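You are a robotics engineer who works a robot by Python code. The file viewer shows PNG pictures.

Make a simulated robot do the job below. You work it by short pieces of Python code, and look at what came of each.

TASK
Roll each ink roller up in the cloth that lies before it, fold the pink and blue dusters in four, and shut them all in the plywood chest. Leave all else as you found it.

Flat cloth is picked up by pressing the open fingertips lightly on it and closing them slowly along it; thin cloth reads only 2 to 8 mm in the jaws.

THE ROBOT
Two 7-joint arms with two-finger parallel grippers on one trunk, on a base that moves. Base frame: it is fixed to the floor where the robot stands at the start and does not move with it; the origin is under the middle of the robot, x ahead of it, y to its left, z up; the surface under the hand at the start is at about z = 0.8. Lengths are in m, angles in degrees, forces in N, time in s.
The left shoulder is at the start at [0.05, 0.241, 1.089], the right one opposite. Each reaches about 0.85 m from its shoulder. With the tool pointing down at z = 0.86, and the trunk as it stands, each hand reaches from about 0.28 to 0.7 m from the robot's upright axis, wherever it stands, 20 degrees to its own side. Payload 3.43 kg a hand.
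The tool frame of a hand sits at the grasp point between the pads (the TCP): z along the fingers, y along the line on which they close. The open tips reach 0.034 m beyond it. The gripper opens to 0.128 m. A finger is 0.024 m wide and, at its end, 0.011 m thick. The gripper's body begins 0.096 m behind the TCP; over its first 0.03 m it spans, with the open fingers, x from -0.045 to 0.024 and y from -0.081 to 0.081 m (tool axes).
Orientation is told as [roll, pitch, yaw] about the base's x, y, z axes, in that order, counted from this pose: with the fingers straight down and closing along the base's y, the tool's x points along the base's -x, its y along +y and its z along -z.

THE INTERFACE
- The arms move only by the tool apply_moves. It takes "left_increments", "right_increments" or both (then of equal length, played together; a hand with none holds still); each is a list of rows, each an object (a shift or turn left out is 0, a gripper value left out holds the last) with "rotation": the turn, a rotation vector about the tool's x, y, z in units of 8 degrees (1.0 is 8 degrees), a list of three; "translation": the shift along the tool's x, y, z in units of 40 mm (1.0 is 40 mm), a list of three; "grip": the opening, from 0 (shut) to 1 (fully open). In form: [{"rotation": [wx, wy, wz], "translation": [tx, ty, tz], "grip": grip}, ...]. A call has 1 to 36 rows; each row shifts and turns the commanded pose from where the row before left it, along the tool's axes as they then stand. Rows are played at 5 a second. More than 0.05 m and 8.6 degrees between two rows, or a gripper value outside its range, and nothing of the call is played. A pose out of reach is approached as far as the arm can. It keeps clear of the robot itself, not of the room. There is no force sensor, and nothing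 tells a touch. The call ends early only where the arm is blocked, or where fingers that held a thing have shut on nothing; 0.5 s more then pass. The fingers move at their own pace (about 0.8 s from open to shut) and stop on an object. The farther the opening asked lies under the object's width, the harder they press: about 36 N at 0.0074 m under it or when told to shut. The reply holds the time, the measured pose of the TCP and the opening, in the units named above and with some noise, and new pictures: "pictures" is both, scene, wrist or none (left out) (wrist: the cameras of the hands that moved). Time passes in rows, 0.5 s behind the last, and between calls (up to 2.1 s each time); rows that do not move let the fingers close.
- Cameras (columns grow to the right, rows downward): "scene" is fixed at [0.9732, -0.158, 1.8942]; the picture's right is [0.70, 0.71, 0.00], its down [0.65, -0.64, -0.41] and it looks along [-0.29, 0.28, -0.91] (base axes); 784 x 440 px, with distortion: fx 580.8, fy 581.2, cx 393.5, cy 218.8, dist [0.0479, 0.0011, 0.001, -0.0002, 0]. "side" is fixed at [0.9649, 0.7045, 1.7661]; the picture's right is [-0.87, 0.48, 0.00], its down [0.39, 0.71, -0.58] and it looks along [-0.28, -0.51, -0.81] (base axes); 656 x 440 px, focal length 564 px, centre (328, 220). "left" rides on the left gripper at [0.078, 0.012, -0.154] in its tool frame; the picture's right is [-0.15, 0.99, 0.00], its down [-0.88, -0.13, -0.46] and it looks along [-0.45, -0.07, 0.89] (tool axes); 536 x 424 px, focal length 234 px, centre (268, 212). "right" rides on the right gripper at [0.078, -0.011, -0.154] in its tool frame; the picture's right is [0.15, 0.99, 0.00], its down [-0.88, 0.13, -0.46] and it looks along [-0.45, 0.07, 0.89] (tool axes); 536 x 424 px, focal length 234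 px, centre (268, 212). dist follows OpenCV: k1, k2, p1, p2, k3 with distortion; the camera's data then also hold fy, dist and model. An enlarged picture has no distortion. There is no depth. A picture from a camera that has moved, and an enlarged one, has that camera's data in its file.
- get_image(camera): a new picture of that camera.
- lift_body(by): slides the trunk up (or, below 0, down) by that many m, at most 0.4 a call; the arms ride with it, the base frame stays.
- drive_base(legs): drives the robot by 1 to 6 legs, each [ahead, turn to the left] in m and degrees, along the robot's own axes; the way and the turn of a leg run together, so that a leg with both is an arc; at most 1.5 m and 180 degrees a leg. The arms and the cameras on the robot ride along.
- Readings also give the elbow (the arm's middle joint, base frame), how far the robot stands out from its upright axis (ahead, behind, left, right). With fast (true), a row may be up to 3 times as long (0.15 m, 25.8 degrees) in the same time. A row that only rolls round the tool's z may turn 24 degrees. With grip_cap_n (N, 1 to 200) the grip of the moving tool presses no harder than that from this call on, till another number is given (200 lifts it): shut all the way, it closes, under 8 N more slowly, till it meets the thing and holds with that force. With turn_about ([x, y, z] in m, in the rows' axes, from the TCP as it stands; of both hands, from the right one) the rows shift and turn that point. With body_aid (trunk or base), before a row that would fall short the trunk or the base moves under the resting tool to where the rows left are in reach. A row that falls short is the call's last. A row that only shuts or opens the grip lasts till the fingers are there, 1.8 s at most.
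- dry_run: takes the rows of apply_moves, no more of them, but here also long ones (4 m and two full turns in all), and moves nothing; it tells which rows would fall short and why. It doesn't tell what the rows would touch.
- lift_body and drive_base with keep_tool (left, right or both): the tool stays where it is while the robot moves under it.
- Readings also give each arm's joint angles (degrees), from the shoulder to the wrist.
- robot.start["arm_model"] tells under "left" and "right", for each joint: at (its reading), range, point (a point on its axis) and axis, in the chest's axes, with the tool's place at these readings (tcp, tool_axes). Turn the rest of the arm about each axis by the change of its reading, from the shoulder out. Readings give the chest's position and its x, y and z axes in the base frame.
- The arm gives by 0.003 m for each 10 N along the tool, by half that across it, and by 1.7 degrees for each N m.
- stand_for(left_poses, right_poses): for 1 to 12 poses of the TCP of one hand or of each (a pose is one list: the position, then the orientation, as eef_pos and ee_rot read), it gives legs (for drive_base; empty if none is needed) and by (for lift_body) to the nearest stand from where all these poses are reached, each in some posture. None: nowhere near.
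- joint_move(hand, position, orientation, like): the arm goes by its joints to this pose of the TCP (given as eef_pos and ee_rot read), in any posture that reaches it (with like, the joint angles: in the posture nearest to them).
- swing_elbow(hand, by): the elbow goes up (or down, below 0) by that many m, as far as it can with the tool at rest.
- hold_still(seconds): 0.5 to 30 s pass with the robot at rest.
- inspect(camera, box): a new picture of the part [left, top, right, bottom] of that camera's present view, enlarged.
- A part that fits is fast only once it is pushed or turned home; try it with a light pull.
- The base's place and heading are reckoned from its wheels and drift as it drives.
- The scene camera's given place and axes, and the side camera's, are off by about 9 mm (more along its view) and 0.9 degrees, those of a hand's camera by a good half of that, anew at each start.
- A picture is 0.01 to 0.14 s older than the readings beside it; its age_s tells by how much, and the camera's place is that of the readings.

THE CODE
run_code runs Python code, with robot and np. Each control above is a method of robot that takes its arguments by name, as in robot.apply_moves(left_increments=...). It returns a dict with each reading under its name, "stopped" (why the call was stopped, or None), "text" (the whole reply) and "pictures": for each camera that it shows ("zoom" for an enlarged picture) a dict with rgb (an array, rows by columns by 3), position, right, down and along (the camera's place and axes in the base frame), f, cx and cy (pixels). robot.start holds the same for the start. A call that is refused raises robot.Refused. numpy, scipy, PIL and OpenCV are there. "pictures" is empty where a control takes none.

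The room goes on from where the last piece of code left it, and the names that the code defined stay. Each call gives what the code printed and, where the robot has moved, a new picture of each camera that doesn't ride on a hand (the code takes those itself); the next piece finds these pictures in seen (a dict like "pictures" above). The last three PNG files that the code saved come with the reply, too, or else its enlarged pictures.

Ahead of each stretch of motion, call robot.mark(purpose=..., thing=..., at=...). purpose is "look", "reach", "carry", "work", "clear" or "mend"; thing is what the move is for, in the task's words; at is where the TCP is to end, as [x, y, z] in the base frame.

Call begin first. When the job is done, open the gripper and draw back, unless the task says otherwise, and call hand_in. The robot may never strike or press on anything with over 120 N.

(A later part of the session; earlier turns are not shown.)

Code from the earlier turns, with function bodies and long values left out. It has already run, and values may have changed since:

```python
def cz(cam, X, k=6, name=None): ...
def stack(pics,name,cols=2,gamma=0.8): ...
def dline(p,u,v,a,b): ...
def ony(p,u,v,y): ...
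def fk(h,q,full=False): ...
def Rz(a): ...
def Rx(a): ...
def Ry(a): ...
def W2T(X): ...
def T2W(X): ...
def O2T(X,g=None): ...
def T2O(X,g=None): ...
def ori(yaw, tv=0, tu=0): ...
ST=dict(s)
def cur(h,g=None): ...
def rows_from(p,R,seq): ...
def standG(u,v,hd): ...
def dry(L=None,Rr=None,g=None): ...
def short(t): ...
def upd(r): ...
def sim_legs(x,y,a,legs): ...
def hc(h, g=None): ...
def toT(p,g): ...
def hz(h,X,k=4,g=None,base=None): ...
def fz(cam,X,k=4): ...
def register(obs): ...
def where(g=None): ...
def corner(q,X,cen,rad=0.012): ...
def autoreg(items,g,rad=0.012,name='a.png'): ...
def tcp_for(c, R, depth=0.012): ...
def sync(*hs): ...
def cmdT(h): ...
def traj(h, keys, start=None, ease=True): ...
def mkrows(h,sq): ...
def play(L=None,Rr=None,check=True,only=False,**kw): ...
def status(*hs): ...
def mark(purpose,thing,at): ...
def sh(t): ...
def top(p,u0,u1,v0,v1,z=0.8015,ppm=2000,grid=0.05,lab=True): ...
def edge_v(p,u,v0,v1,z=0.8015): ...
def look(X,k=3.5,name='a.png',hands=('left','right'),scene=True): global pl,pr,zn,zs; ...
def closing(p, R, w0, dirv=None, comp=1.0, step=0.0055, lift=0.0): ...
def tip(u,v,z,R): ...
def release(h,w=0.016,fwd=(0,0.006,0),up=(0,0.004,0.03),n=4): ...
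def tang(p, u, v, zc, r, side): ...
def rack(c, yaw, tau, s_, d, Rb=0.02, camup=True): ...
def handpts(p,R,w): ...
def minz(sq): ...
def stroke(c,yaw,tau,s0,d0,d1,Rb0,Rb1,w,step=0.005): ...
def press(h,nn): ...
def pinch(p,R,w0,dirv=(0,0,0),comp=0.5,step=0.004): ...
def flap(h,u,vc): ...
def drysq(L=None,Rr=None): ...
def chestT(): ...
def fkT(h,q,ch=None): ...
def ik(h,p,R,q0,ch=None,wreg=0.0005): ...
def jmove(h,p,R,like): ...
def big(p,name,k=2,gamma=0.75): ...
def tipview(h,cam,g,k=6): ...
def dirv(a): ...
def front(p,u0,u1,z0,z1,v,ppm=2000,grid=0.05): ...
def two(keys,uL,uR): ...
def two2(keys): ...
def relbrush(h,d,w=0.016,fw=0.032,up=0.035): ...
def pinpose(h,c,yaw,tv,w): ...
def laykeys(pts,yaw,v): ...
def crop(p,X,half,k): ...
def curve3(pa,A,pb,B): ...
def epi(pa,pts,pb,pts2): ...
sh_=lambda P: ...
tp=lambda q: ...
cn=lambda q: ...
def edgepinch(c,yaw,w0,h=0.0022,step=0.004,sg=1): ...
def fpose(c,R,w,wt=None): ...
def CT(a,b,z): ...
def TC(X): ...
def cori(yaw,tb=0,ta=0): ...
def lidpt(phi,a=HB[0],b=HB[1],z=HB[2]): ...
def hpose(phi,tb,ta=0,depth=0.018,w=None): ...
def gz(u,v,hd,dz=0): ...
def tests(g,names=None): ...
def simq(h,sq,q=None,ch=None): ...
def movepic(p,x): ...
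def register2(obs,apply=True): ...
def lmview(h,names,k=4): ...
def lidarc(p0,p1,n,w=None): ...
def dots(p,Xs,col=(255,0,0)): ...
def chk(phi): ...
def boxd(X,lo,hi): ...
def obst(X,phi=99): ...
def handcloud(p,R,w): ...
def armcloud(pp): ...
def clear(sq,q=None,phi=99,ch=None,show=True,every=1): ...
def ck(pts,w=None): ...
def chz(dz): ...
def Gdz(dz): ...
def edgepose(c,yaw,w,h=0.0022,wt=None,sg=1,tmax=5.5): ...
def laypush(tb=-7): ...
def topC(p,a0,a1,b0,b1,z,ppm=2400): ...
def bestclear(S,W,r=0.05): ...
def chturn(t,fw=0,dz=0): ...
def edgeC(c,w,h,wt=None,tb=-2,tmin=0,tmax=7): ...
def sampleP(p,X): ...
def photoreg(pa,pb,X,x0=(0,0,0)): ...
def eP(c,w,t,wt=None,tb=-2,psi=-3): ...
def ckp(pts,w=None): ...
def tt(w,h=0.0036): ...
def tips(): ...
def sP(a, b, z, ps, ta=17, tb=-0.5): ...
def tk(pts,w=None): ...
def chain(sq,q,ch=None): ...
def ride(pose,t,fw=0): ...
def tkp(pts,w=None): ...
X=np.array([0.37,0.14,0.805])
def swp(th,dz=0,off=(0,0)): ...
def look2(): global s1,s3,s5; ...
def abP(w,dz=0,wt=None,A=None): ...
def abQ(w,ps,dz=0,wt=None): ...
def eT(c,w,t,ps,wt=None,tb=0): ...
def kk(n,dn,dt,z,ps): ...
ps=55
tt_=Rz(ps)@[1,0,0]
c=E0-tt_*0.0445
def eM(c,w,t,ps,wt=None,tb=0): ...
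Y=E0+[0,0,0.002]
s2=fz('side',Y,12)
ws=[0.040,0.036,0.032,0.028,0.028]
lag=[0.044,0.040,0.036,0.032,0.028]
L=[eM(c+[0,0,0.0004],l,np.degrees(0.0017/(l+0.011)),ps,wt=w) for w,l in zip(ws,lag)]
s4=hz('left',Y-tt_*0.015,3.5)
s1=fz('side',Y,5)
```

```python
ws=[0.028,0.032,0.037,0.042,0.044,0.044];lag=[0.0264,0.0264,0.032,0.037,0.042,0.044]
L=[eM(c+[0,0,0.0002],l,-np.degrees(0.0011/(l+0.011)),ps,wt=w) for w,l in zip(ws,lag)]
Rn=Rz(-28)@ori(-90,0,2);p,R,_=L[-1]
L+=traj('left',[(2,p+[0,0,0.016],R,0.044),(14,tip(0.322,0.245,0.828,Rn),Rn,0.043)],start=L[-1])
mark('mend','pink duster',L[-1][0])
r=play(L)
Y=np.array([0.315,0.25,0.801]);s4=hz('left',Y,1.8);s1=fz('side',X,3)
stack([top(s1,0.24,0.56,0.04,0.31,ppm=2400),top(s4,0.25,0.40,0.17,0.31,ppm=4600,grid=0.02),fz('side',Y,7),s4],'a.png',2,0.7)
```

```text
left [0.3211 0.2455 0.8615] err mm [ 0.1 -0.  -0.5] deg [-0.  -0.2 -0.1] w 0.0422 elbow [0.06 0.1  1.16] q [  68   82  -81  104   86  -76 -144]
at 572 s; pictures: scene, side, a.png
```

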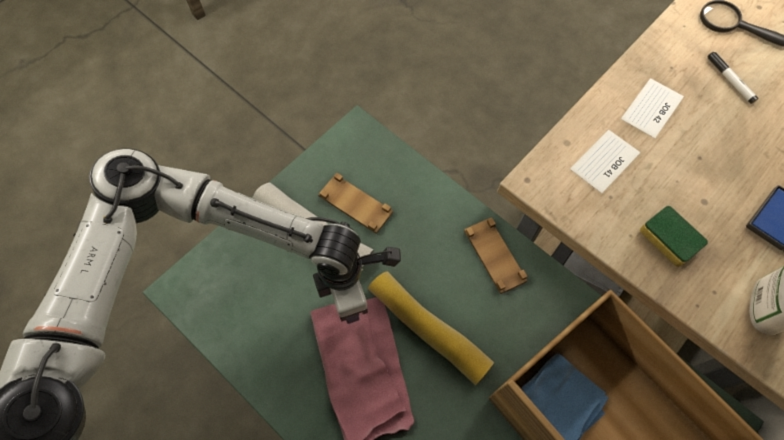

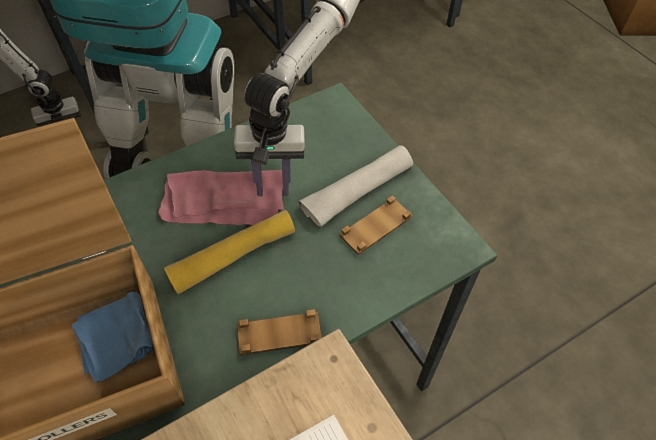

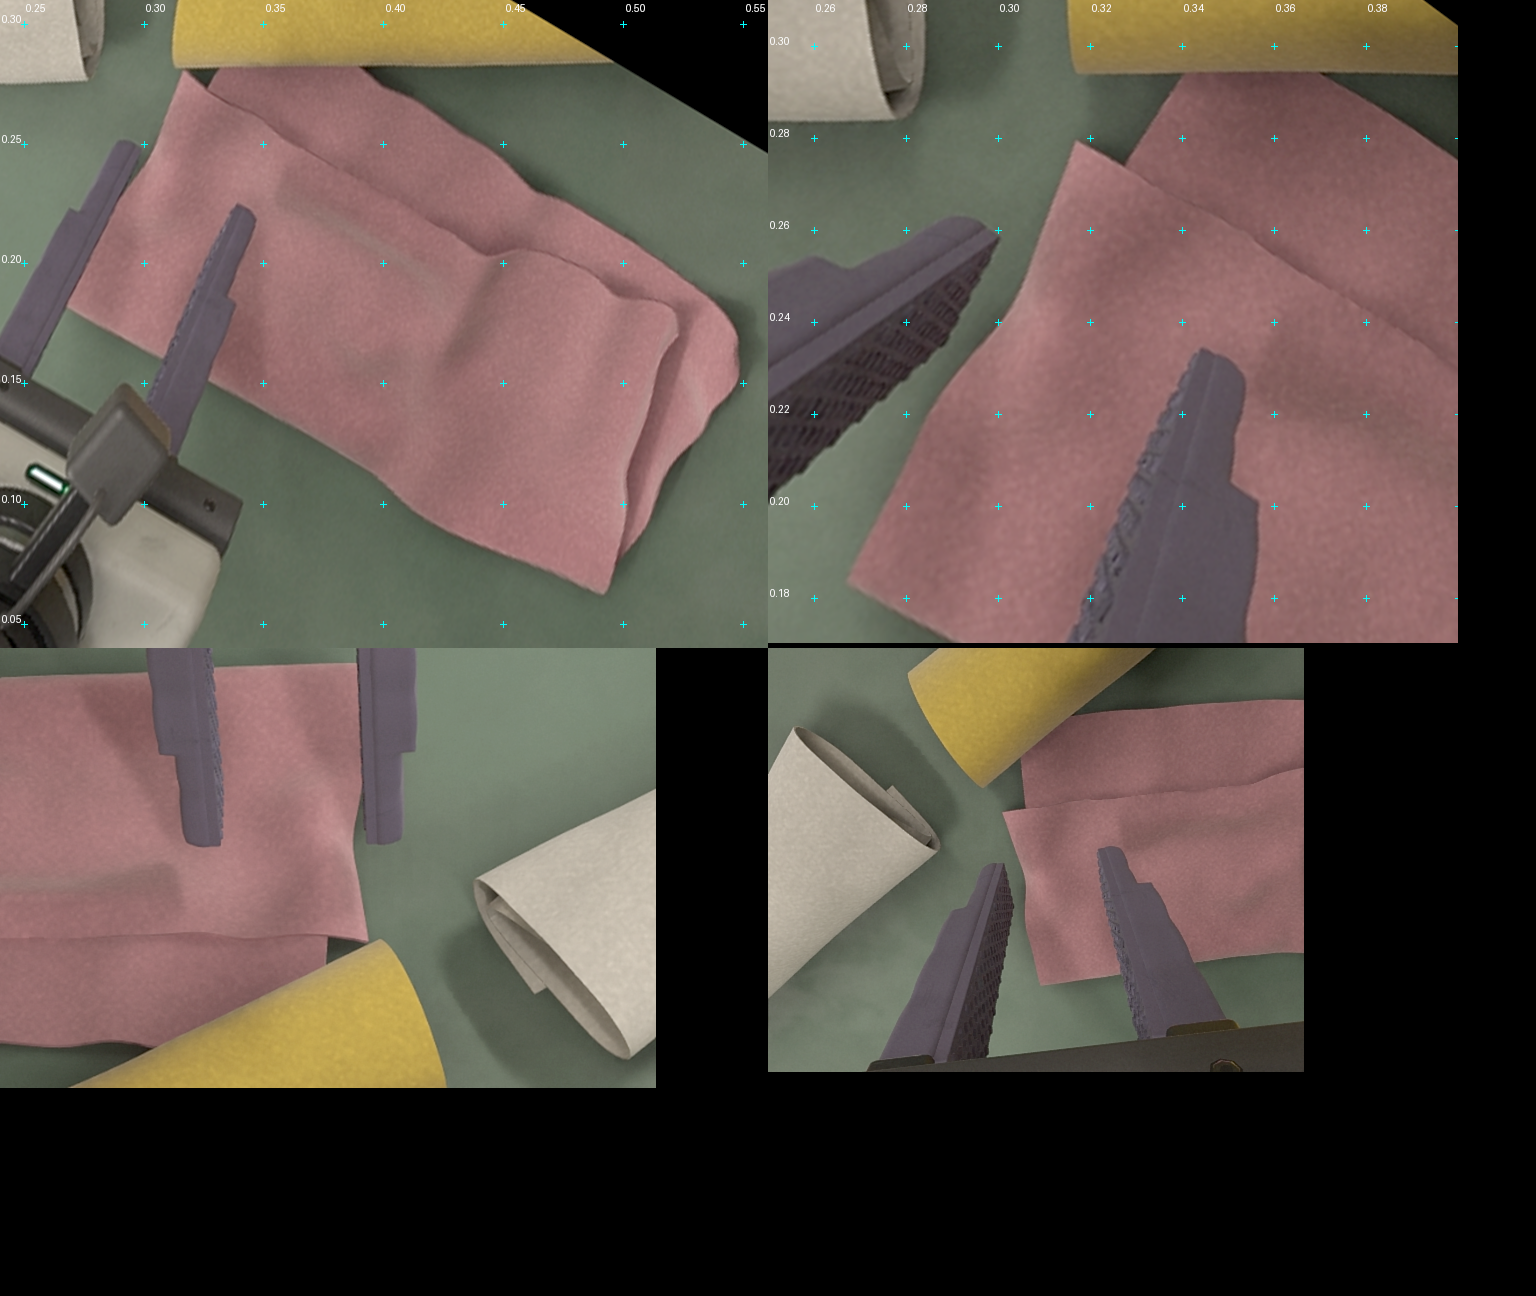

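```python
ps=-24;n_=Rz(ps)@[1,0,0];t_=Rz(ps)@[0,1,0];w0=0.0422
c=np.array([0.3165,0.2785,0.8002])+n_*0.0455-t_*0.023
L=traj('left',[(3,*eT(c+[0,0,0.005],w0,1.8,ps)[:2],0.043),(2,*eT(c,w0,1.8,ps)[:2],0.043)])
ws=[0.043,0.038,0.034,0.030,0.026,0.026];lag=[w0,w0,0.038,0.034,0.030,0.026];ts=[1.8,1.8,1.8,0.5,-2.2,-3.5]
L+=[eT(c+[0,0,max(0,-t)*0.0001],l,t,ps,wt=w) for w,l,t in zip(ws,lag,ts)]
r=play(L)
stack([hz('left',Y+[0.012,0.012,0],3.5),fz('side',Y+[0.012,0,0],8)],'a.png',2,0.7)
```

```text
left [0.3344 0.2465 0.8373] err mm [0.6 0.8 1.7] deg [ 0.1 -0.3  0. ] w 0.0252 elbow [0.08 0.12 1.15] q [  70   76  -88  102   79  -77 -134]
at 575 s; pictures: scene, side, a.png
```

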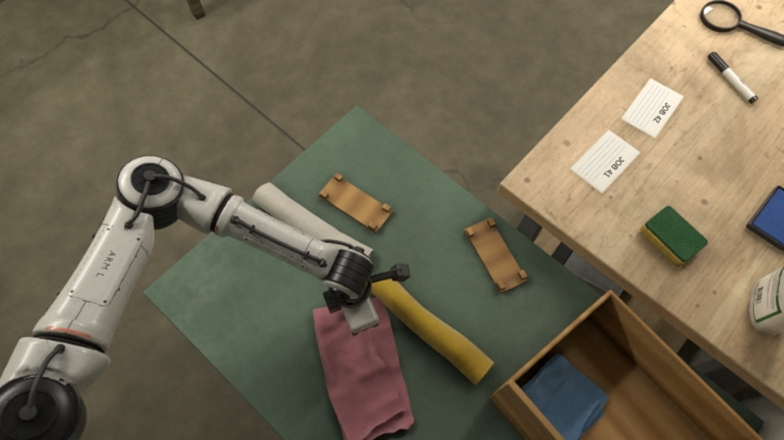

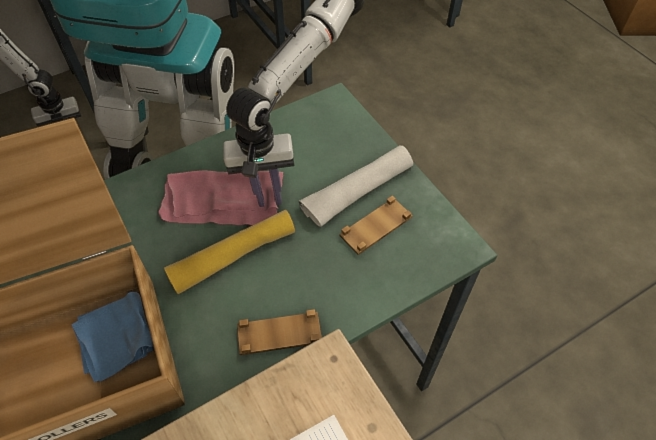

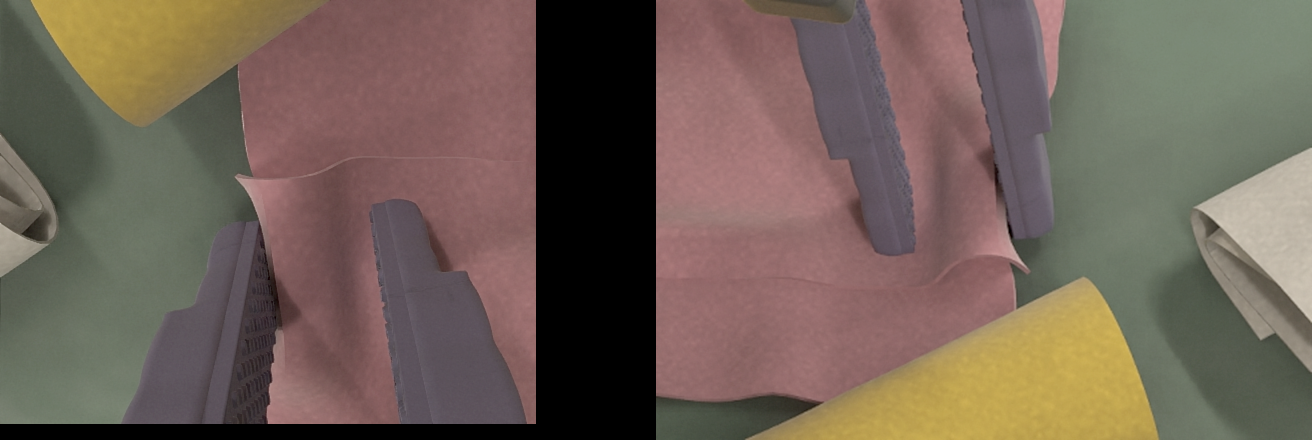

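```python
p,R=cur('left');w=ST['left_width'];Z=p+R@[0.014,-w/2,0.03]
a=hz('left',Z,9);b=fz('side',Z,16);s4=hz('left',Y+[0.012,0.012,0],1.8)
stack([a,b,top(s4,0.25,0.40,0.17,0.31,ppm=3800,grid=0.02),fz('scene',Z+[-0.02,-0.03,0],8)],'a.png',2,0.6)
```

```text
at 575 s; pictures: a.png
```

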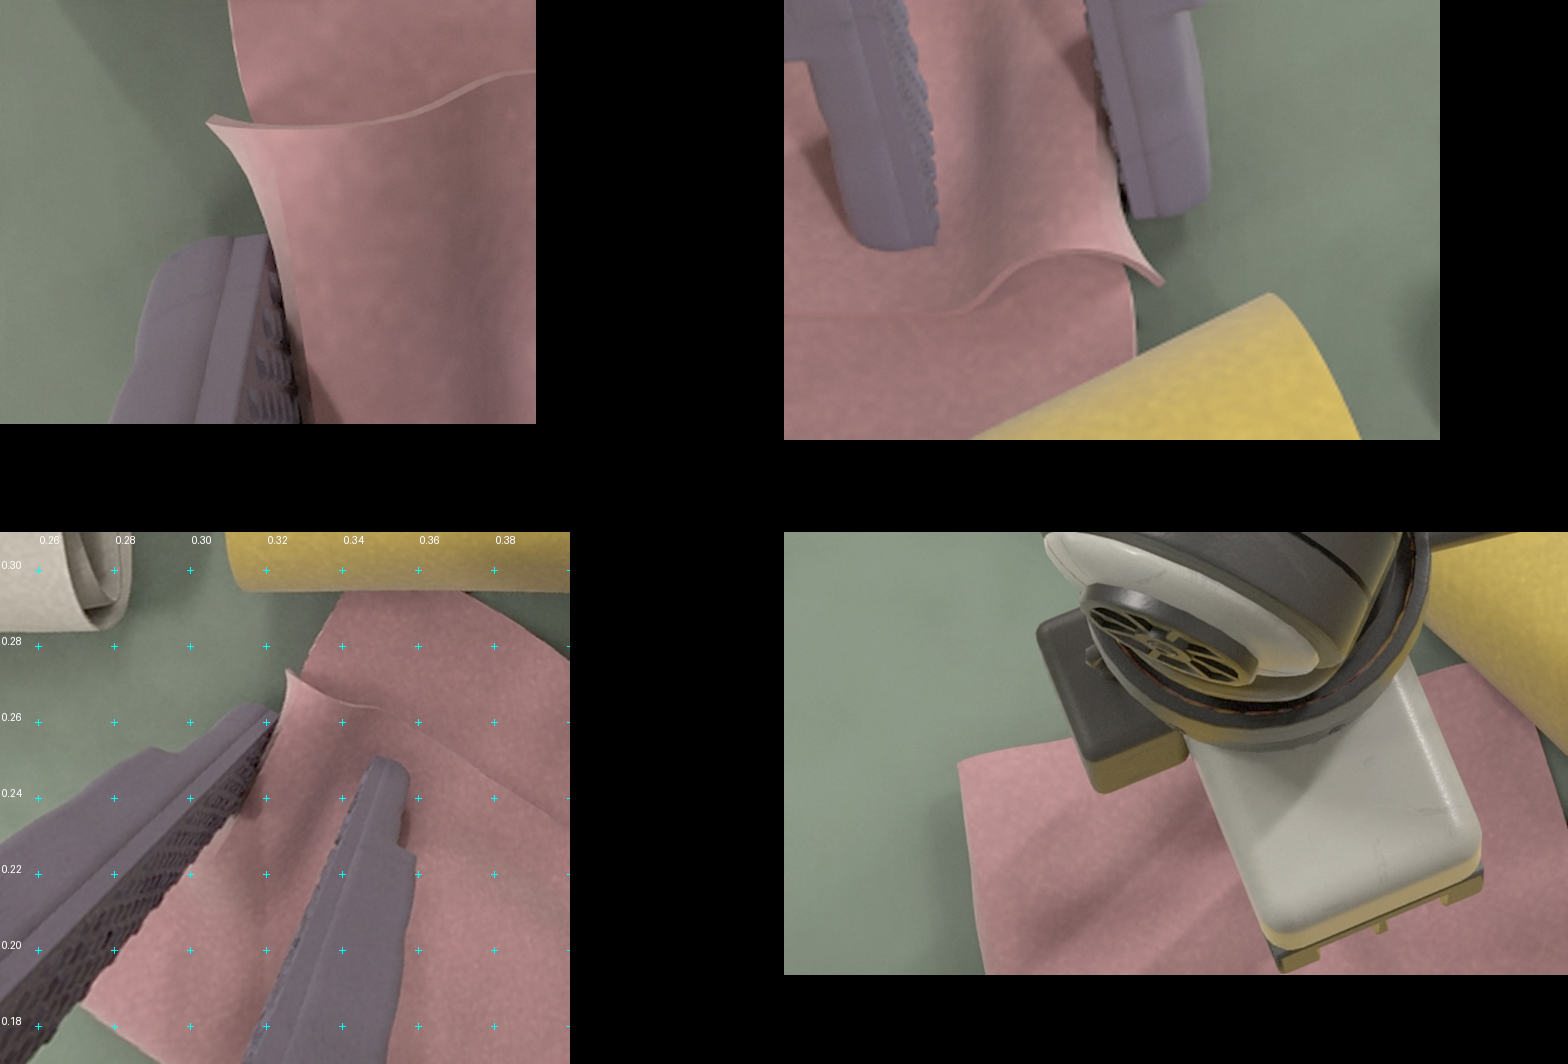

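```python
seq=[(0.0252,0.032,-3.5,0.0004),(0.029,0.032,-3.5,0.0005),(0.032,0.032,-6,0.0007),(0.032,0.032,-8.5,0.0009),(0.032,0.028,-9,0.001),(0.028,0.024,-9.5,0.001),(0.024,0.020,-10.5,0.0011),(0.020,0.020,-11,0.0012)]
L=[eT(c+[0,0,d],l,t,ps,wt=w) for l,w,t,d in seq]
r=play(L)
p,R=cur('left');w=ST['left_width'];Z=p+R@[0.014,-w/2,0.03]
stack([hz('left',Z,6),fz('side',Z,12)],'a.png',2,0.6)
```

```text
left [0.341  0.2433 0.8392] err mm [0.3 0.8 1.5] deg [ 0.3 -0.3  0.2] w 0.019 elbow [0.11 0.13 1.15] q [  71   71  -88  103   73  -84 -127]
at 577 s; pictures: scene, side, a.png
```

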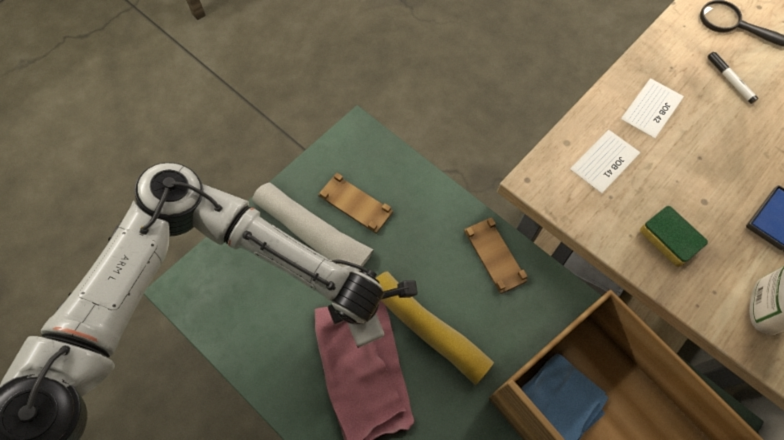

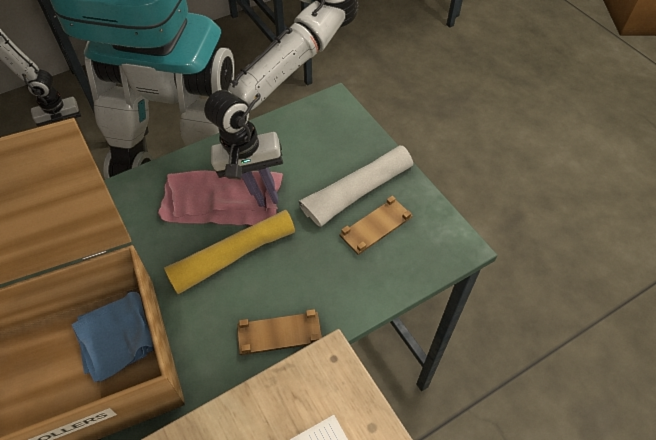

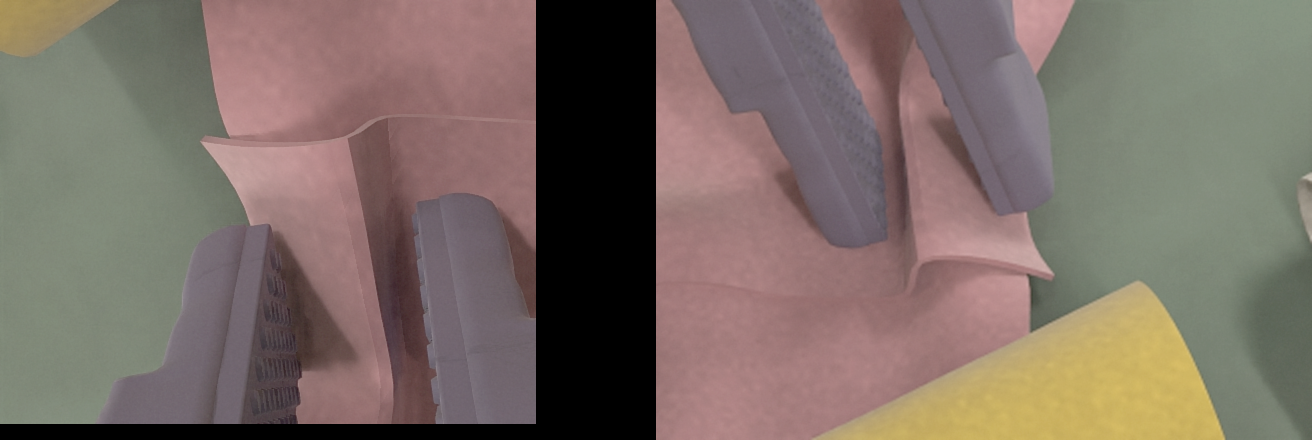

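```python
seq=[(0.019,0.024,-9,0.001),(0.024,0.029,-6,0.0008),(0.029,0.034,-3,0.0005),(0.034,0.039,-1,0.0003),(0.039,0.043,0,0.0003),(0.043,0.043,0,0.006)]
L=[eT(c+[0,0,d],l,t,ps,wt=w) for l,w,t,d in seq]
Rn=Rz(-22)@ori(-90,0,-3)
L+=traj('left',[(2,L[-1][0]+[0,0,0.01]-n_*0.004,None,0.04),(4,tip(0.305,0.2635,0.817,Rn),Rn,0.0)],start=L[-1])
r=play(L)
s4=hz('left',Y,1.8);s1=fz('side',X,3)
stack([top(s1,0.24,0.56,0.04,0.31,ppm=2400),top(s4,0.25,0.40,0.17,0.31,ppm=4600,grid=0.02),fz('side',Y,7),s4],'a.png',2,0.7)
```

```text
left [0.3071 0.2631 0.8507] err mm [ 0.4  0.3 -0.3] deg [ 0.1 -0.2  0.2] w 0.0 elbow [0.07 0.11 1.16] q [  70   80  -85  100   81  -78 -138]
at 580 s; pictures: scene, side, a.png
```

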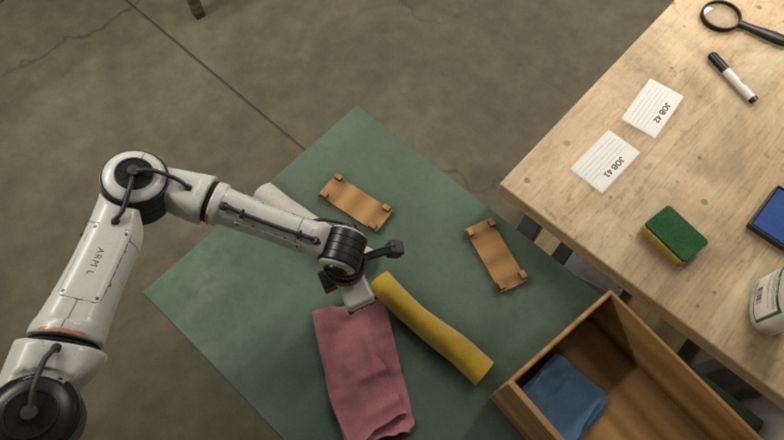

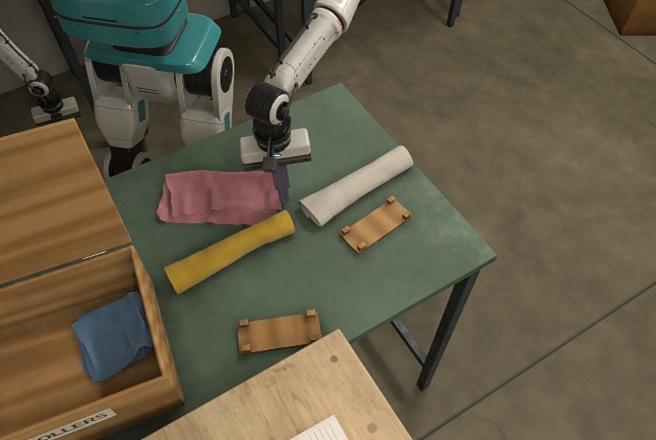

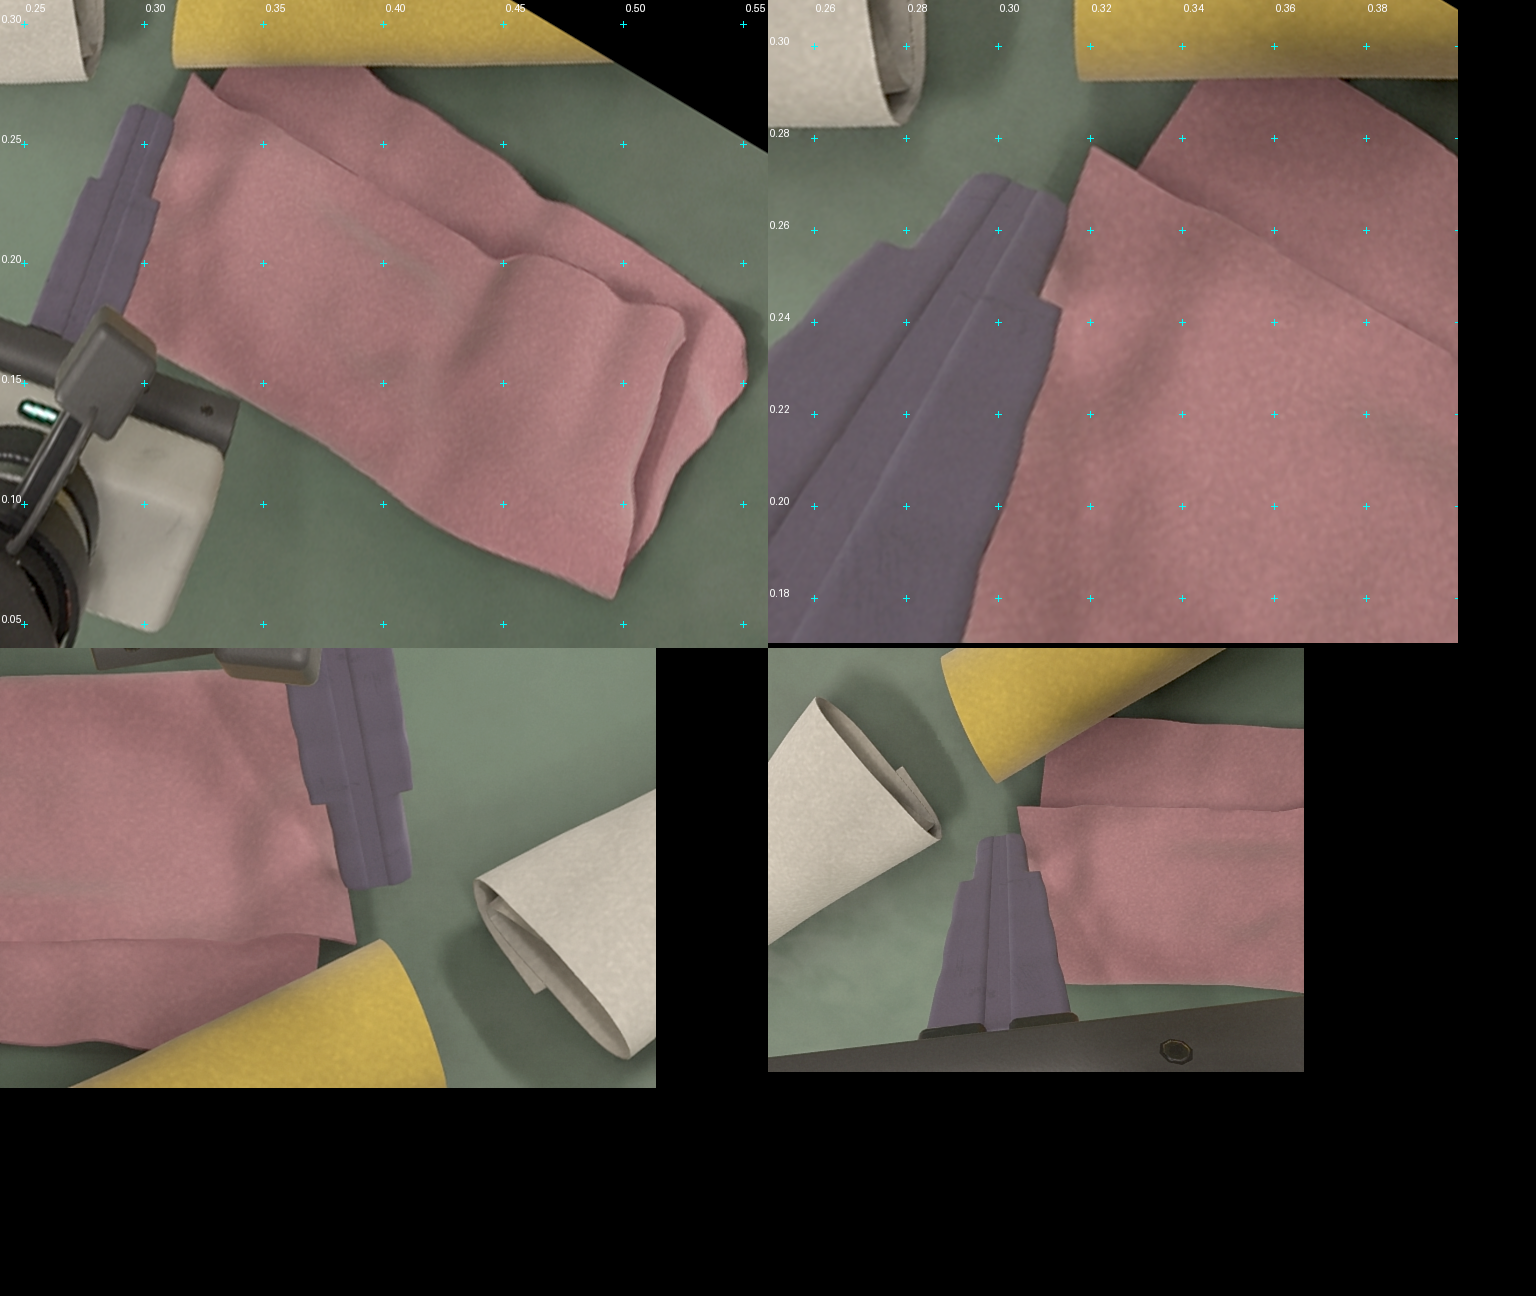

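```python
Rn=Rz(-32)@ori(-90,0,-3);g=np.array([0.3122,0.2728,0.7999])
L=traj('left',[(3,tip(*(g+[0,0,0.008]),Rn),Rn,0),(2,tip(*g,Rn),Rn,0)])
L+=[(tip(*(g+np.array([-0.0135,0.002,0])*s),Rz(3*s)@Rn),Rz(3*s)@Rn,0) for s in(0,0.25,0.6,0.9,1)]
R2_=Rz(-20)@ori(-90,0,2)
L+=traj('left',[(2,L[-1][0]+[0.001,-0.001,0.012],None,0),(5,tip(0.316,0.248,0.824,R2_),R2_,0.043)],start=L[-1])
r=play(L)
s4=hz('left',Y,1.8);s1=fz('side',X,3)
stack([top(s1,0.24,0.56,0.04,0.31,ppm=2400),top(s4,0.25,0.40,0.17,0.31,ppm=4600,grid=0.02),fz('side',Y,7),s4],'a.png',2,0.7)
```

```text
left [0.3148 0.2485 0.857 ] err mm [-0.1  0.1 -1. ] deg [ 0.1 -0.3  0.1] w 0.0434 elbow [0.05 0.1  1.17] q [  68   83  -83  103   85  -75 -137]
at 583 s; pictures: scene, side, a.png
```

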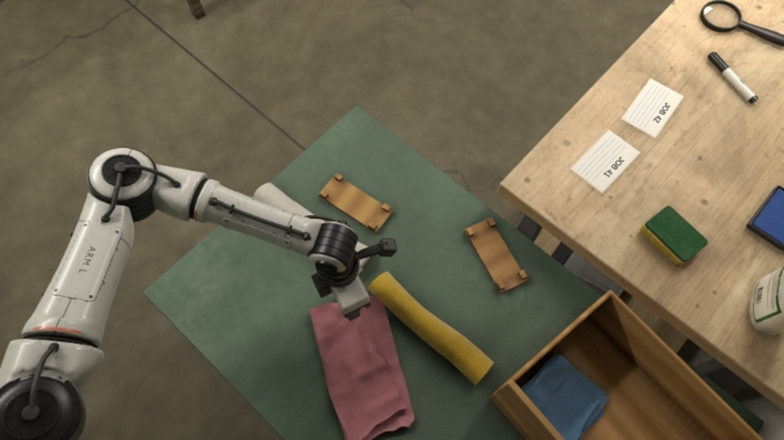

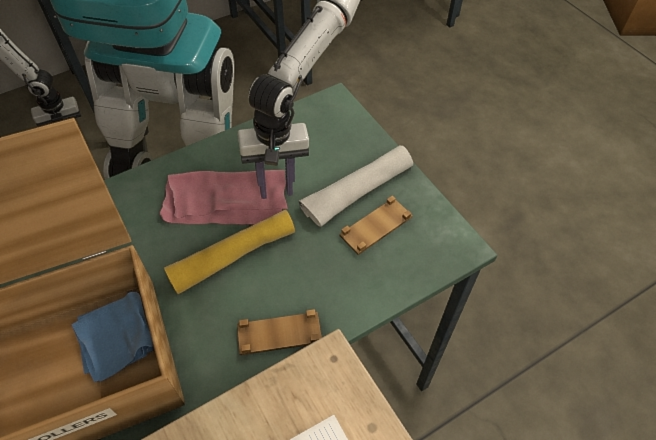

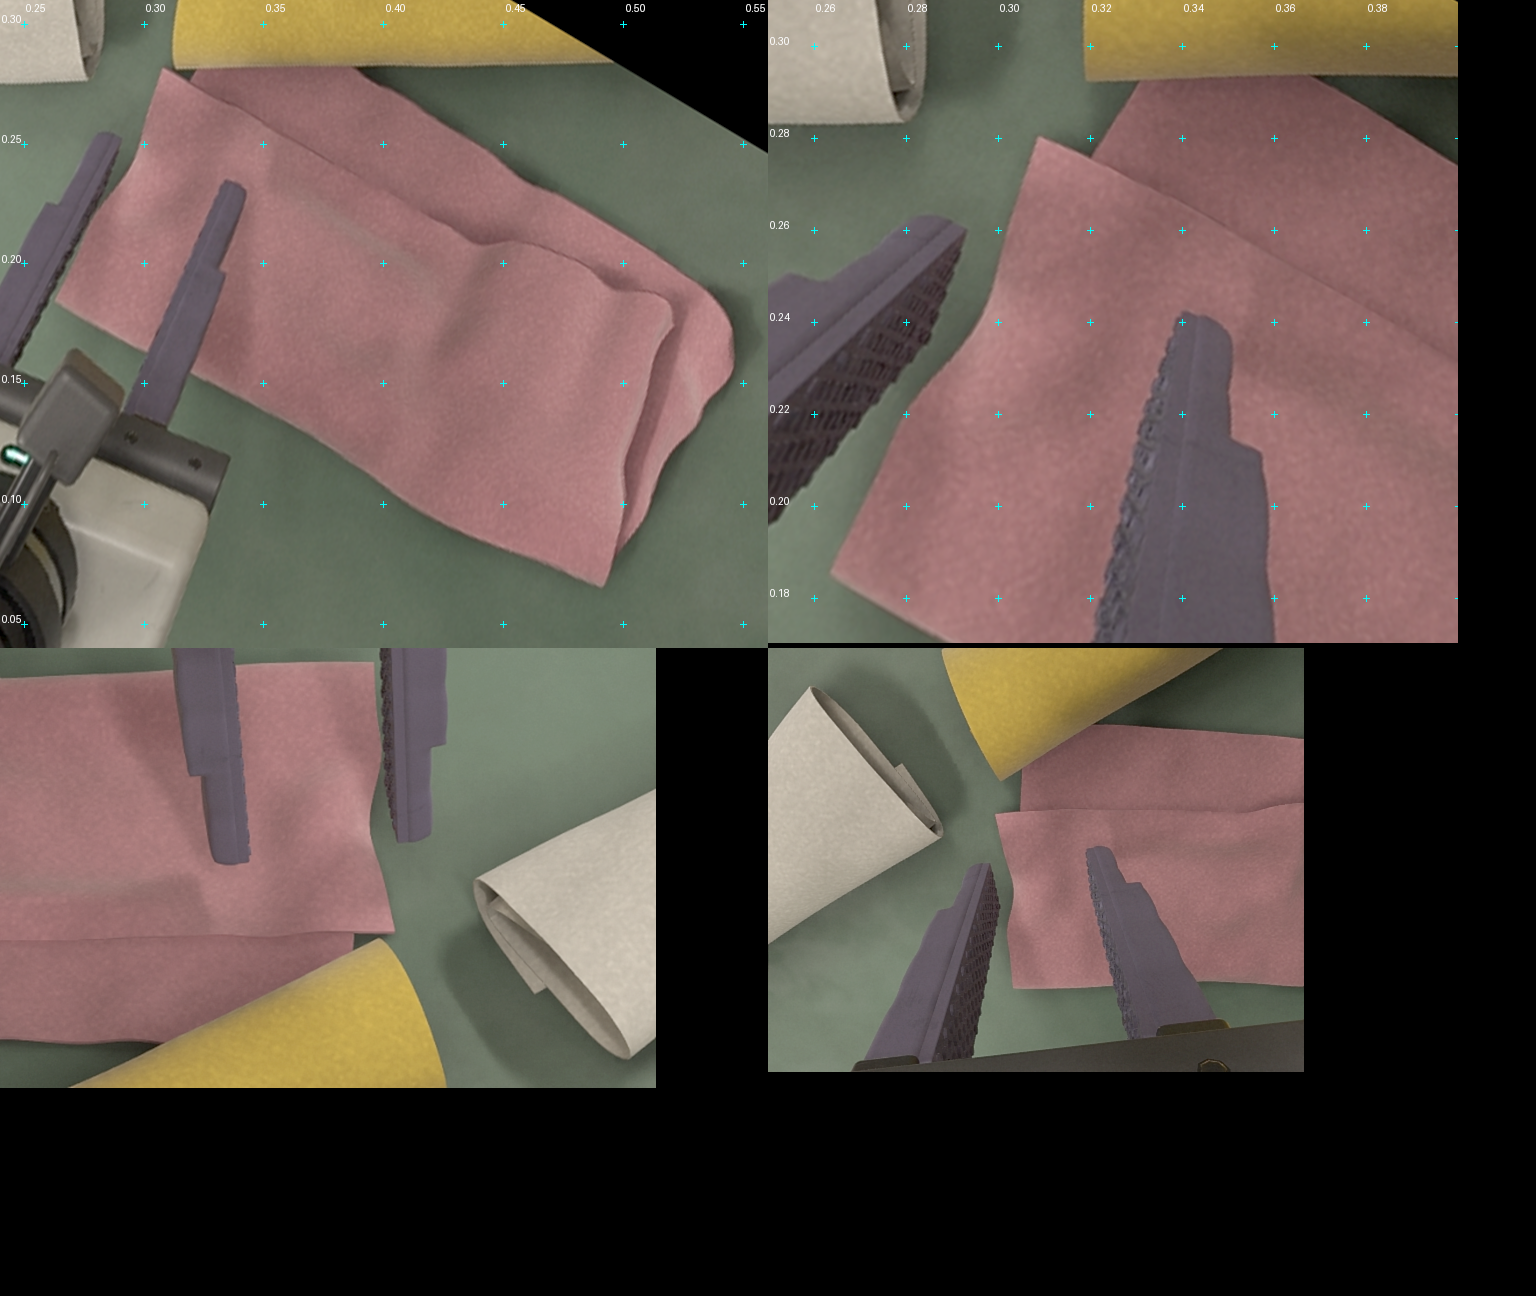

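```python
ps=-28;n_=Rz(ps)@[1,0,0];t_=Rz(ps)@[0,1,0];w0=0.0434
Ep=np.array([0.2935,0.2385,0.8000]);c=Ep+n_*0.0455
def t2(w,h=0.0016): return min(5.5,np.degrees(np.arctan(h/(w+0.011))))
L=traj('left',[(3,*eT(c+[0,0,0.008],w0,t2(w0),ps)[:2],0.043),(2,*eT(c,w0,t2(w0),ps)[:2],0.043)])
ws=[0.043,0.039,0.035,0.031,0.027,0.023,0.019,0.015,0.012,0,0,0];lag=[w0,w0]+ws[1:9]+[0.006,0.004];dz=[0]*8+[0.0002,0.0005,0.001,0.0015]
L+=[eT(c+[0,0,d],l,t2(l),ps,wt=w) for w,l,d in zip(ws,lag,dz)]
mark('work','pink duster',L[-1][0])
r=play(L)
stack([hz('left',Y+[0.01,-0.02,0],2.5),fz('side',Y+[0.01,-0.02,0],6)],'a.png',2,0.7)
```

```text
left [0.3243 0.2231 0.8356] err mm [0.1 1.  1. ] deg [0.2 0.1 0. ] w 0.0038 elbow [0.05 0.1  1.16] q [  65   83  -84  106   86  -69 -143]
at 588 s; pictures: scene, side, a.png
```

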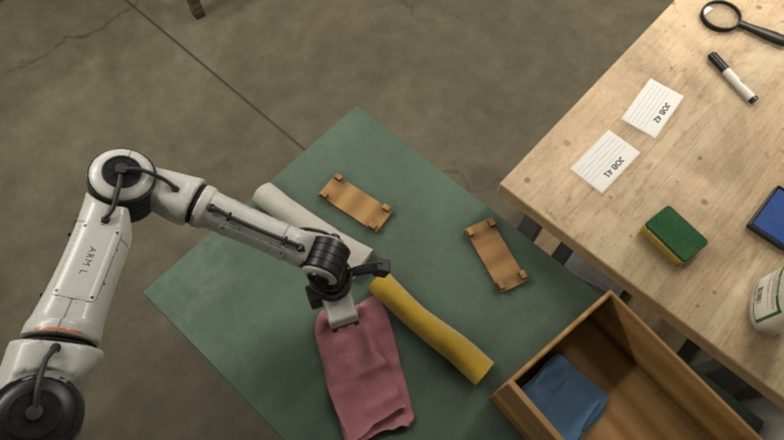

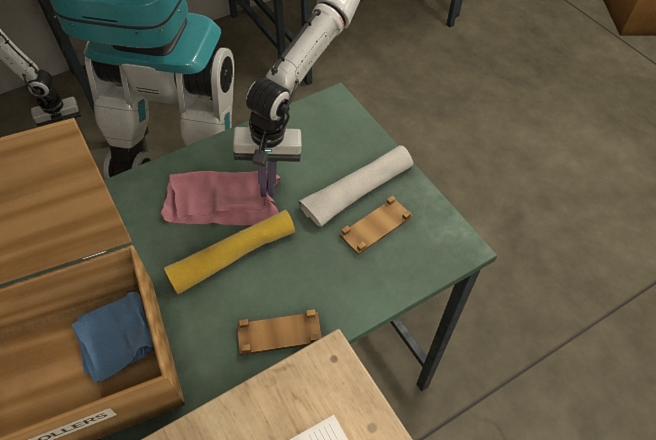

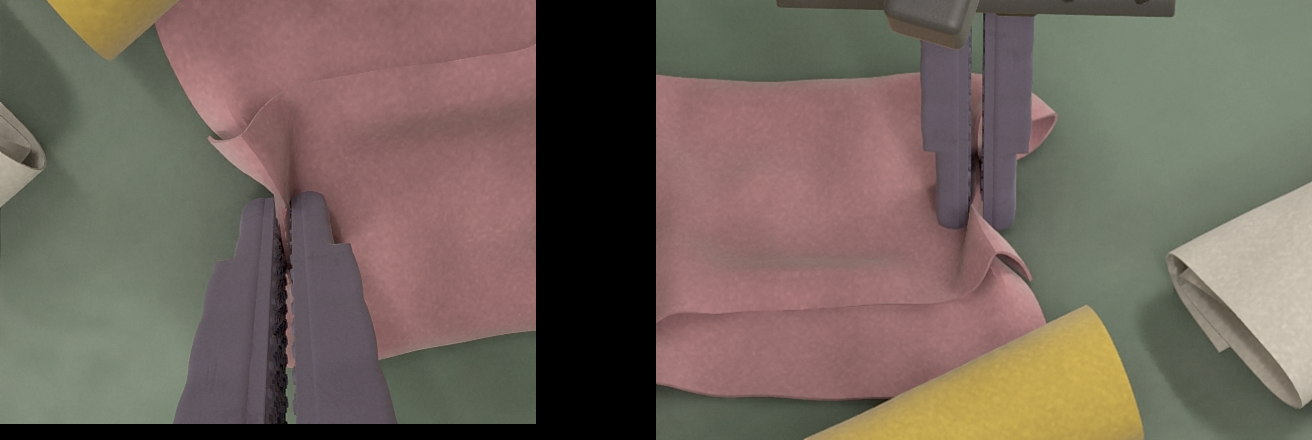

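```python
Pa=np.array([0.3265,0.2225]);Pb=np.array([0.490,0.152])
def ak(n,s,z,ps,ta): q=Pa+(Pb-Pa)*s;return (n,q[0],q[1],z,ps,0,ta)
K=tkp([ak(4,0.10,0.848,-27,3),ak(4,0.36,0.883,-25,0),ak(4,0.68,0.879,-22,-4),ak(4,0.93,0.848,-20,-9),ak(2,0.985,0.832,-19.6,-11)],0)
L=traj('left',K);o=clear(L,every=30)
mark('work','pink duster',L[-1][0])
r=play(L)
X=np.array([0.46,0.15,0.805]);s1=fz('side',X,4);s4=hc('left');s5=fz('scene',X,3)
stack([top(s1,0.34,0.60,0.03,0.29,ppm=2600),top(s4,0.34,0.60,0.03,0.29,ppm=2600),s1,hz('left',X+[0.03,0.02,0],1.6)],'a.png',2,0.7)
```

```text
17 arm 0.097 hand-lid 0.056 hand-wall 0.103 ik 0.0 [  74.   46.  -85.  102.   76.  -97. -101.] [0.24 0.16 1.12]
MIN arm 0.097 hand-lid 0.056 hand-wall 0.103
left [0.494  0.1507 0.8642] err mm [ 0.3 -0.1 -1.2] deg [-0.1 -0.2  0. ] w 0.0038 elbow [0.24 0.16 1.13] q [  75   46  -87  102   76  -95 -101]
at 592 s; pictures: scene, side, a.png
```

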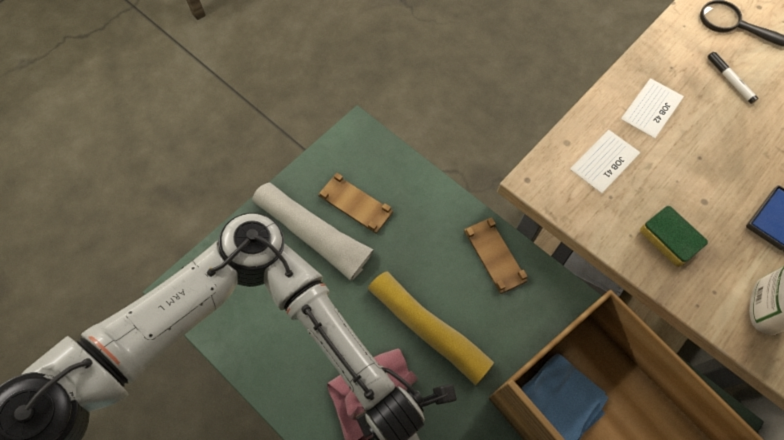

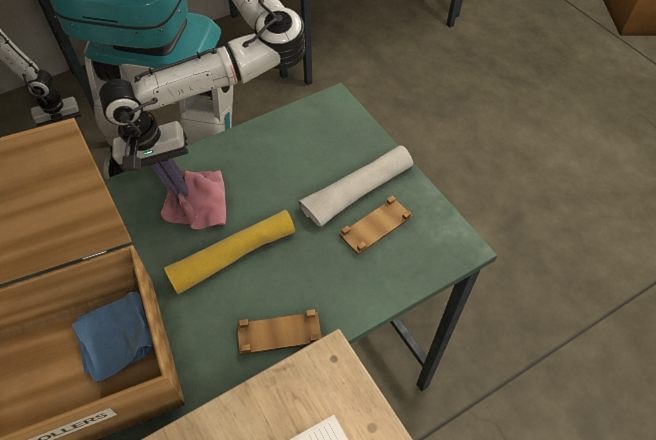

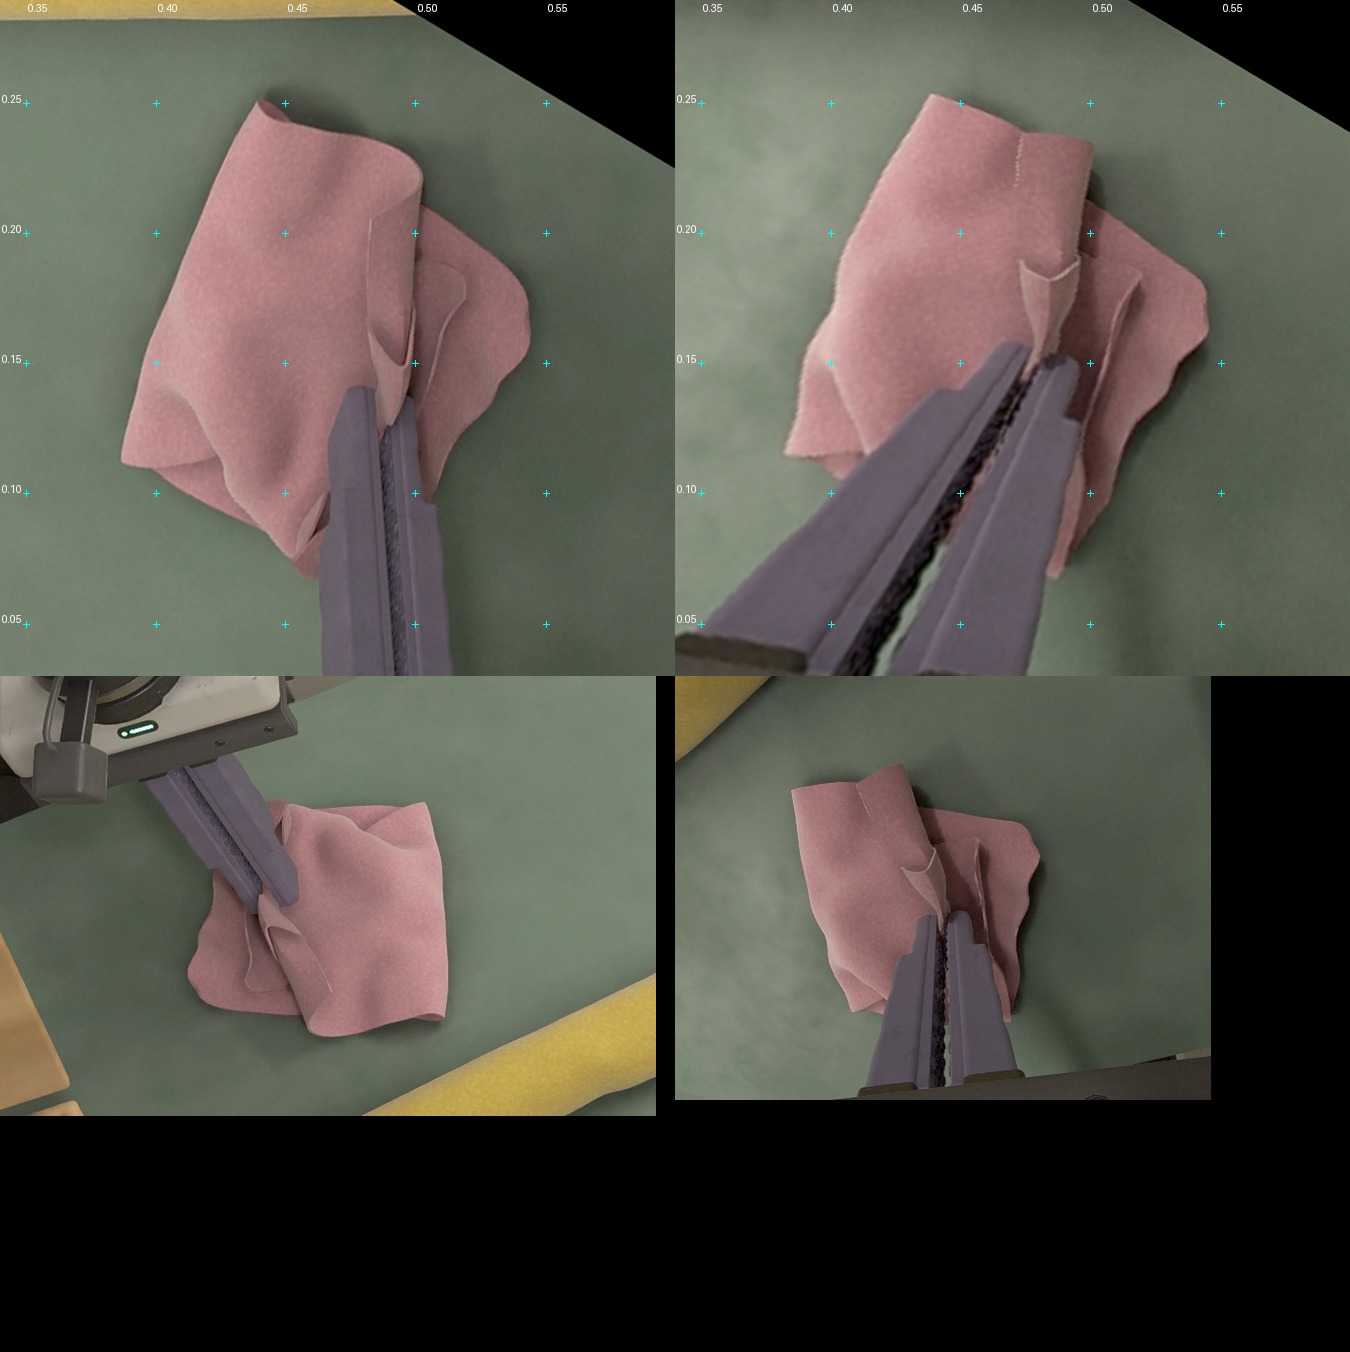

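```python
K=tkp([ak(2,1.005,0.826,-19.6,-13)],0)+tkp([ak(3,1.05,0.828,-19.6,-13)],0.075)+tkp([ak(3,1.07,0.865,-19.6,-8)],0.085)+tkp([(4,0.49,0.185,0.885,-10,0,-2)],0.06)
L=traj('left',K);o=clear(L,every=30)
mark('clear','pink duster',L[-1][0])
r=play(L)
s1=fz('side',X,4);s4=hz('left',X+[0.02,0.01,0],1.5);s5=fz('scene',X,3)
stack([top(s1,0.34,0.60,0.03,0.29,ppm=2600),top(s4,0.34,0.60,0.03,0.29,ppm=2600),s1,s4],'a.png',2,0.7)
```

```text
11 arm 0.082 hand-lid 0.072 hand-wall 0.136 ik 0.0 [  78.   53.  -80.  101.   83.  -94. -100.] [0.2  0.16 1.15]
MIN arm 0.082 hand-lid 0.048 hand-wall 0.098
left [0.4913 0.1844 0.9186] err mm [ 0.2 -0.4 -0.4] deg [ 0.1 -0.1  0. ] w 0.06 elbow [0.2  0.16 1.15] q [  79   54  -81  102   83  -93 -100]
at 595 s; pictures: scene, side, a.png
```

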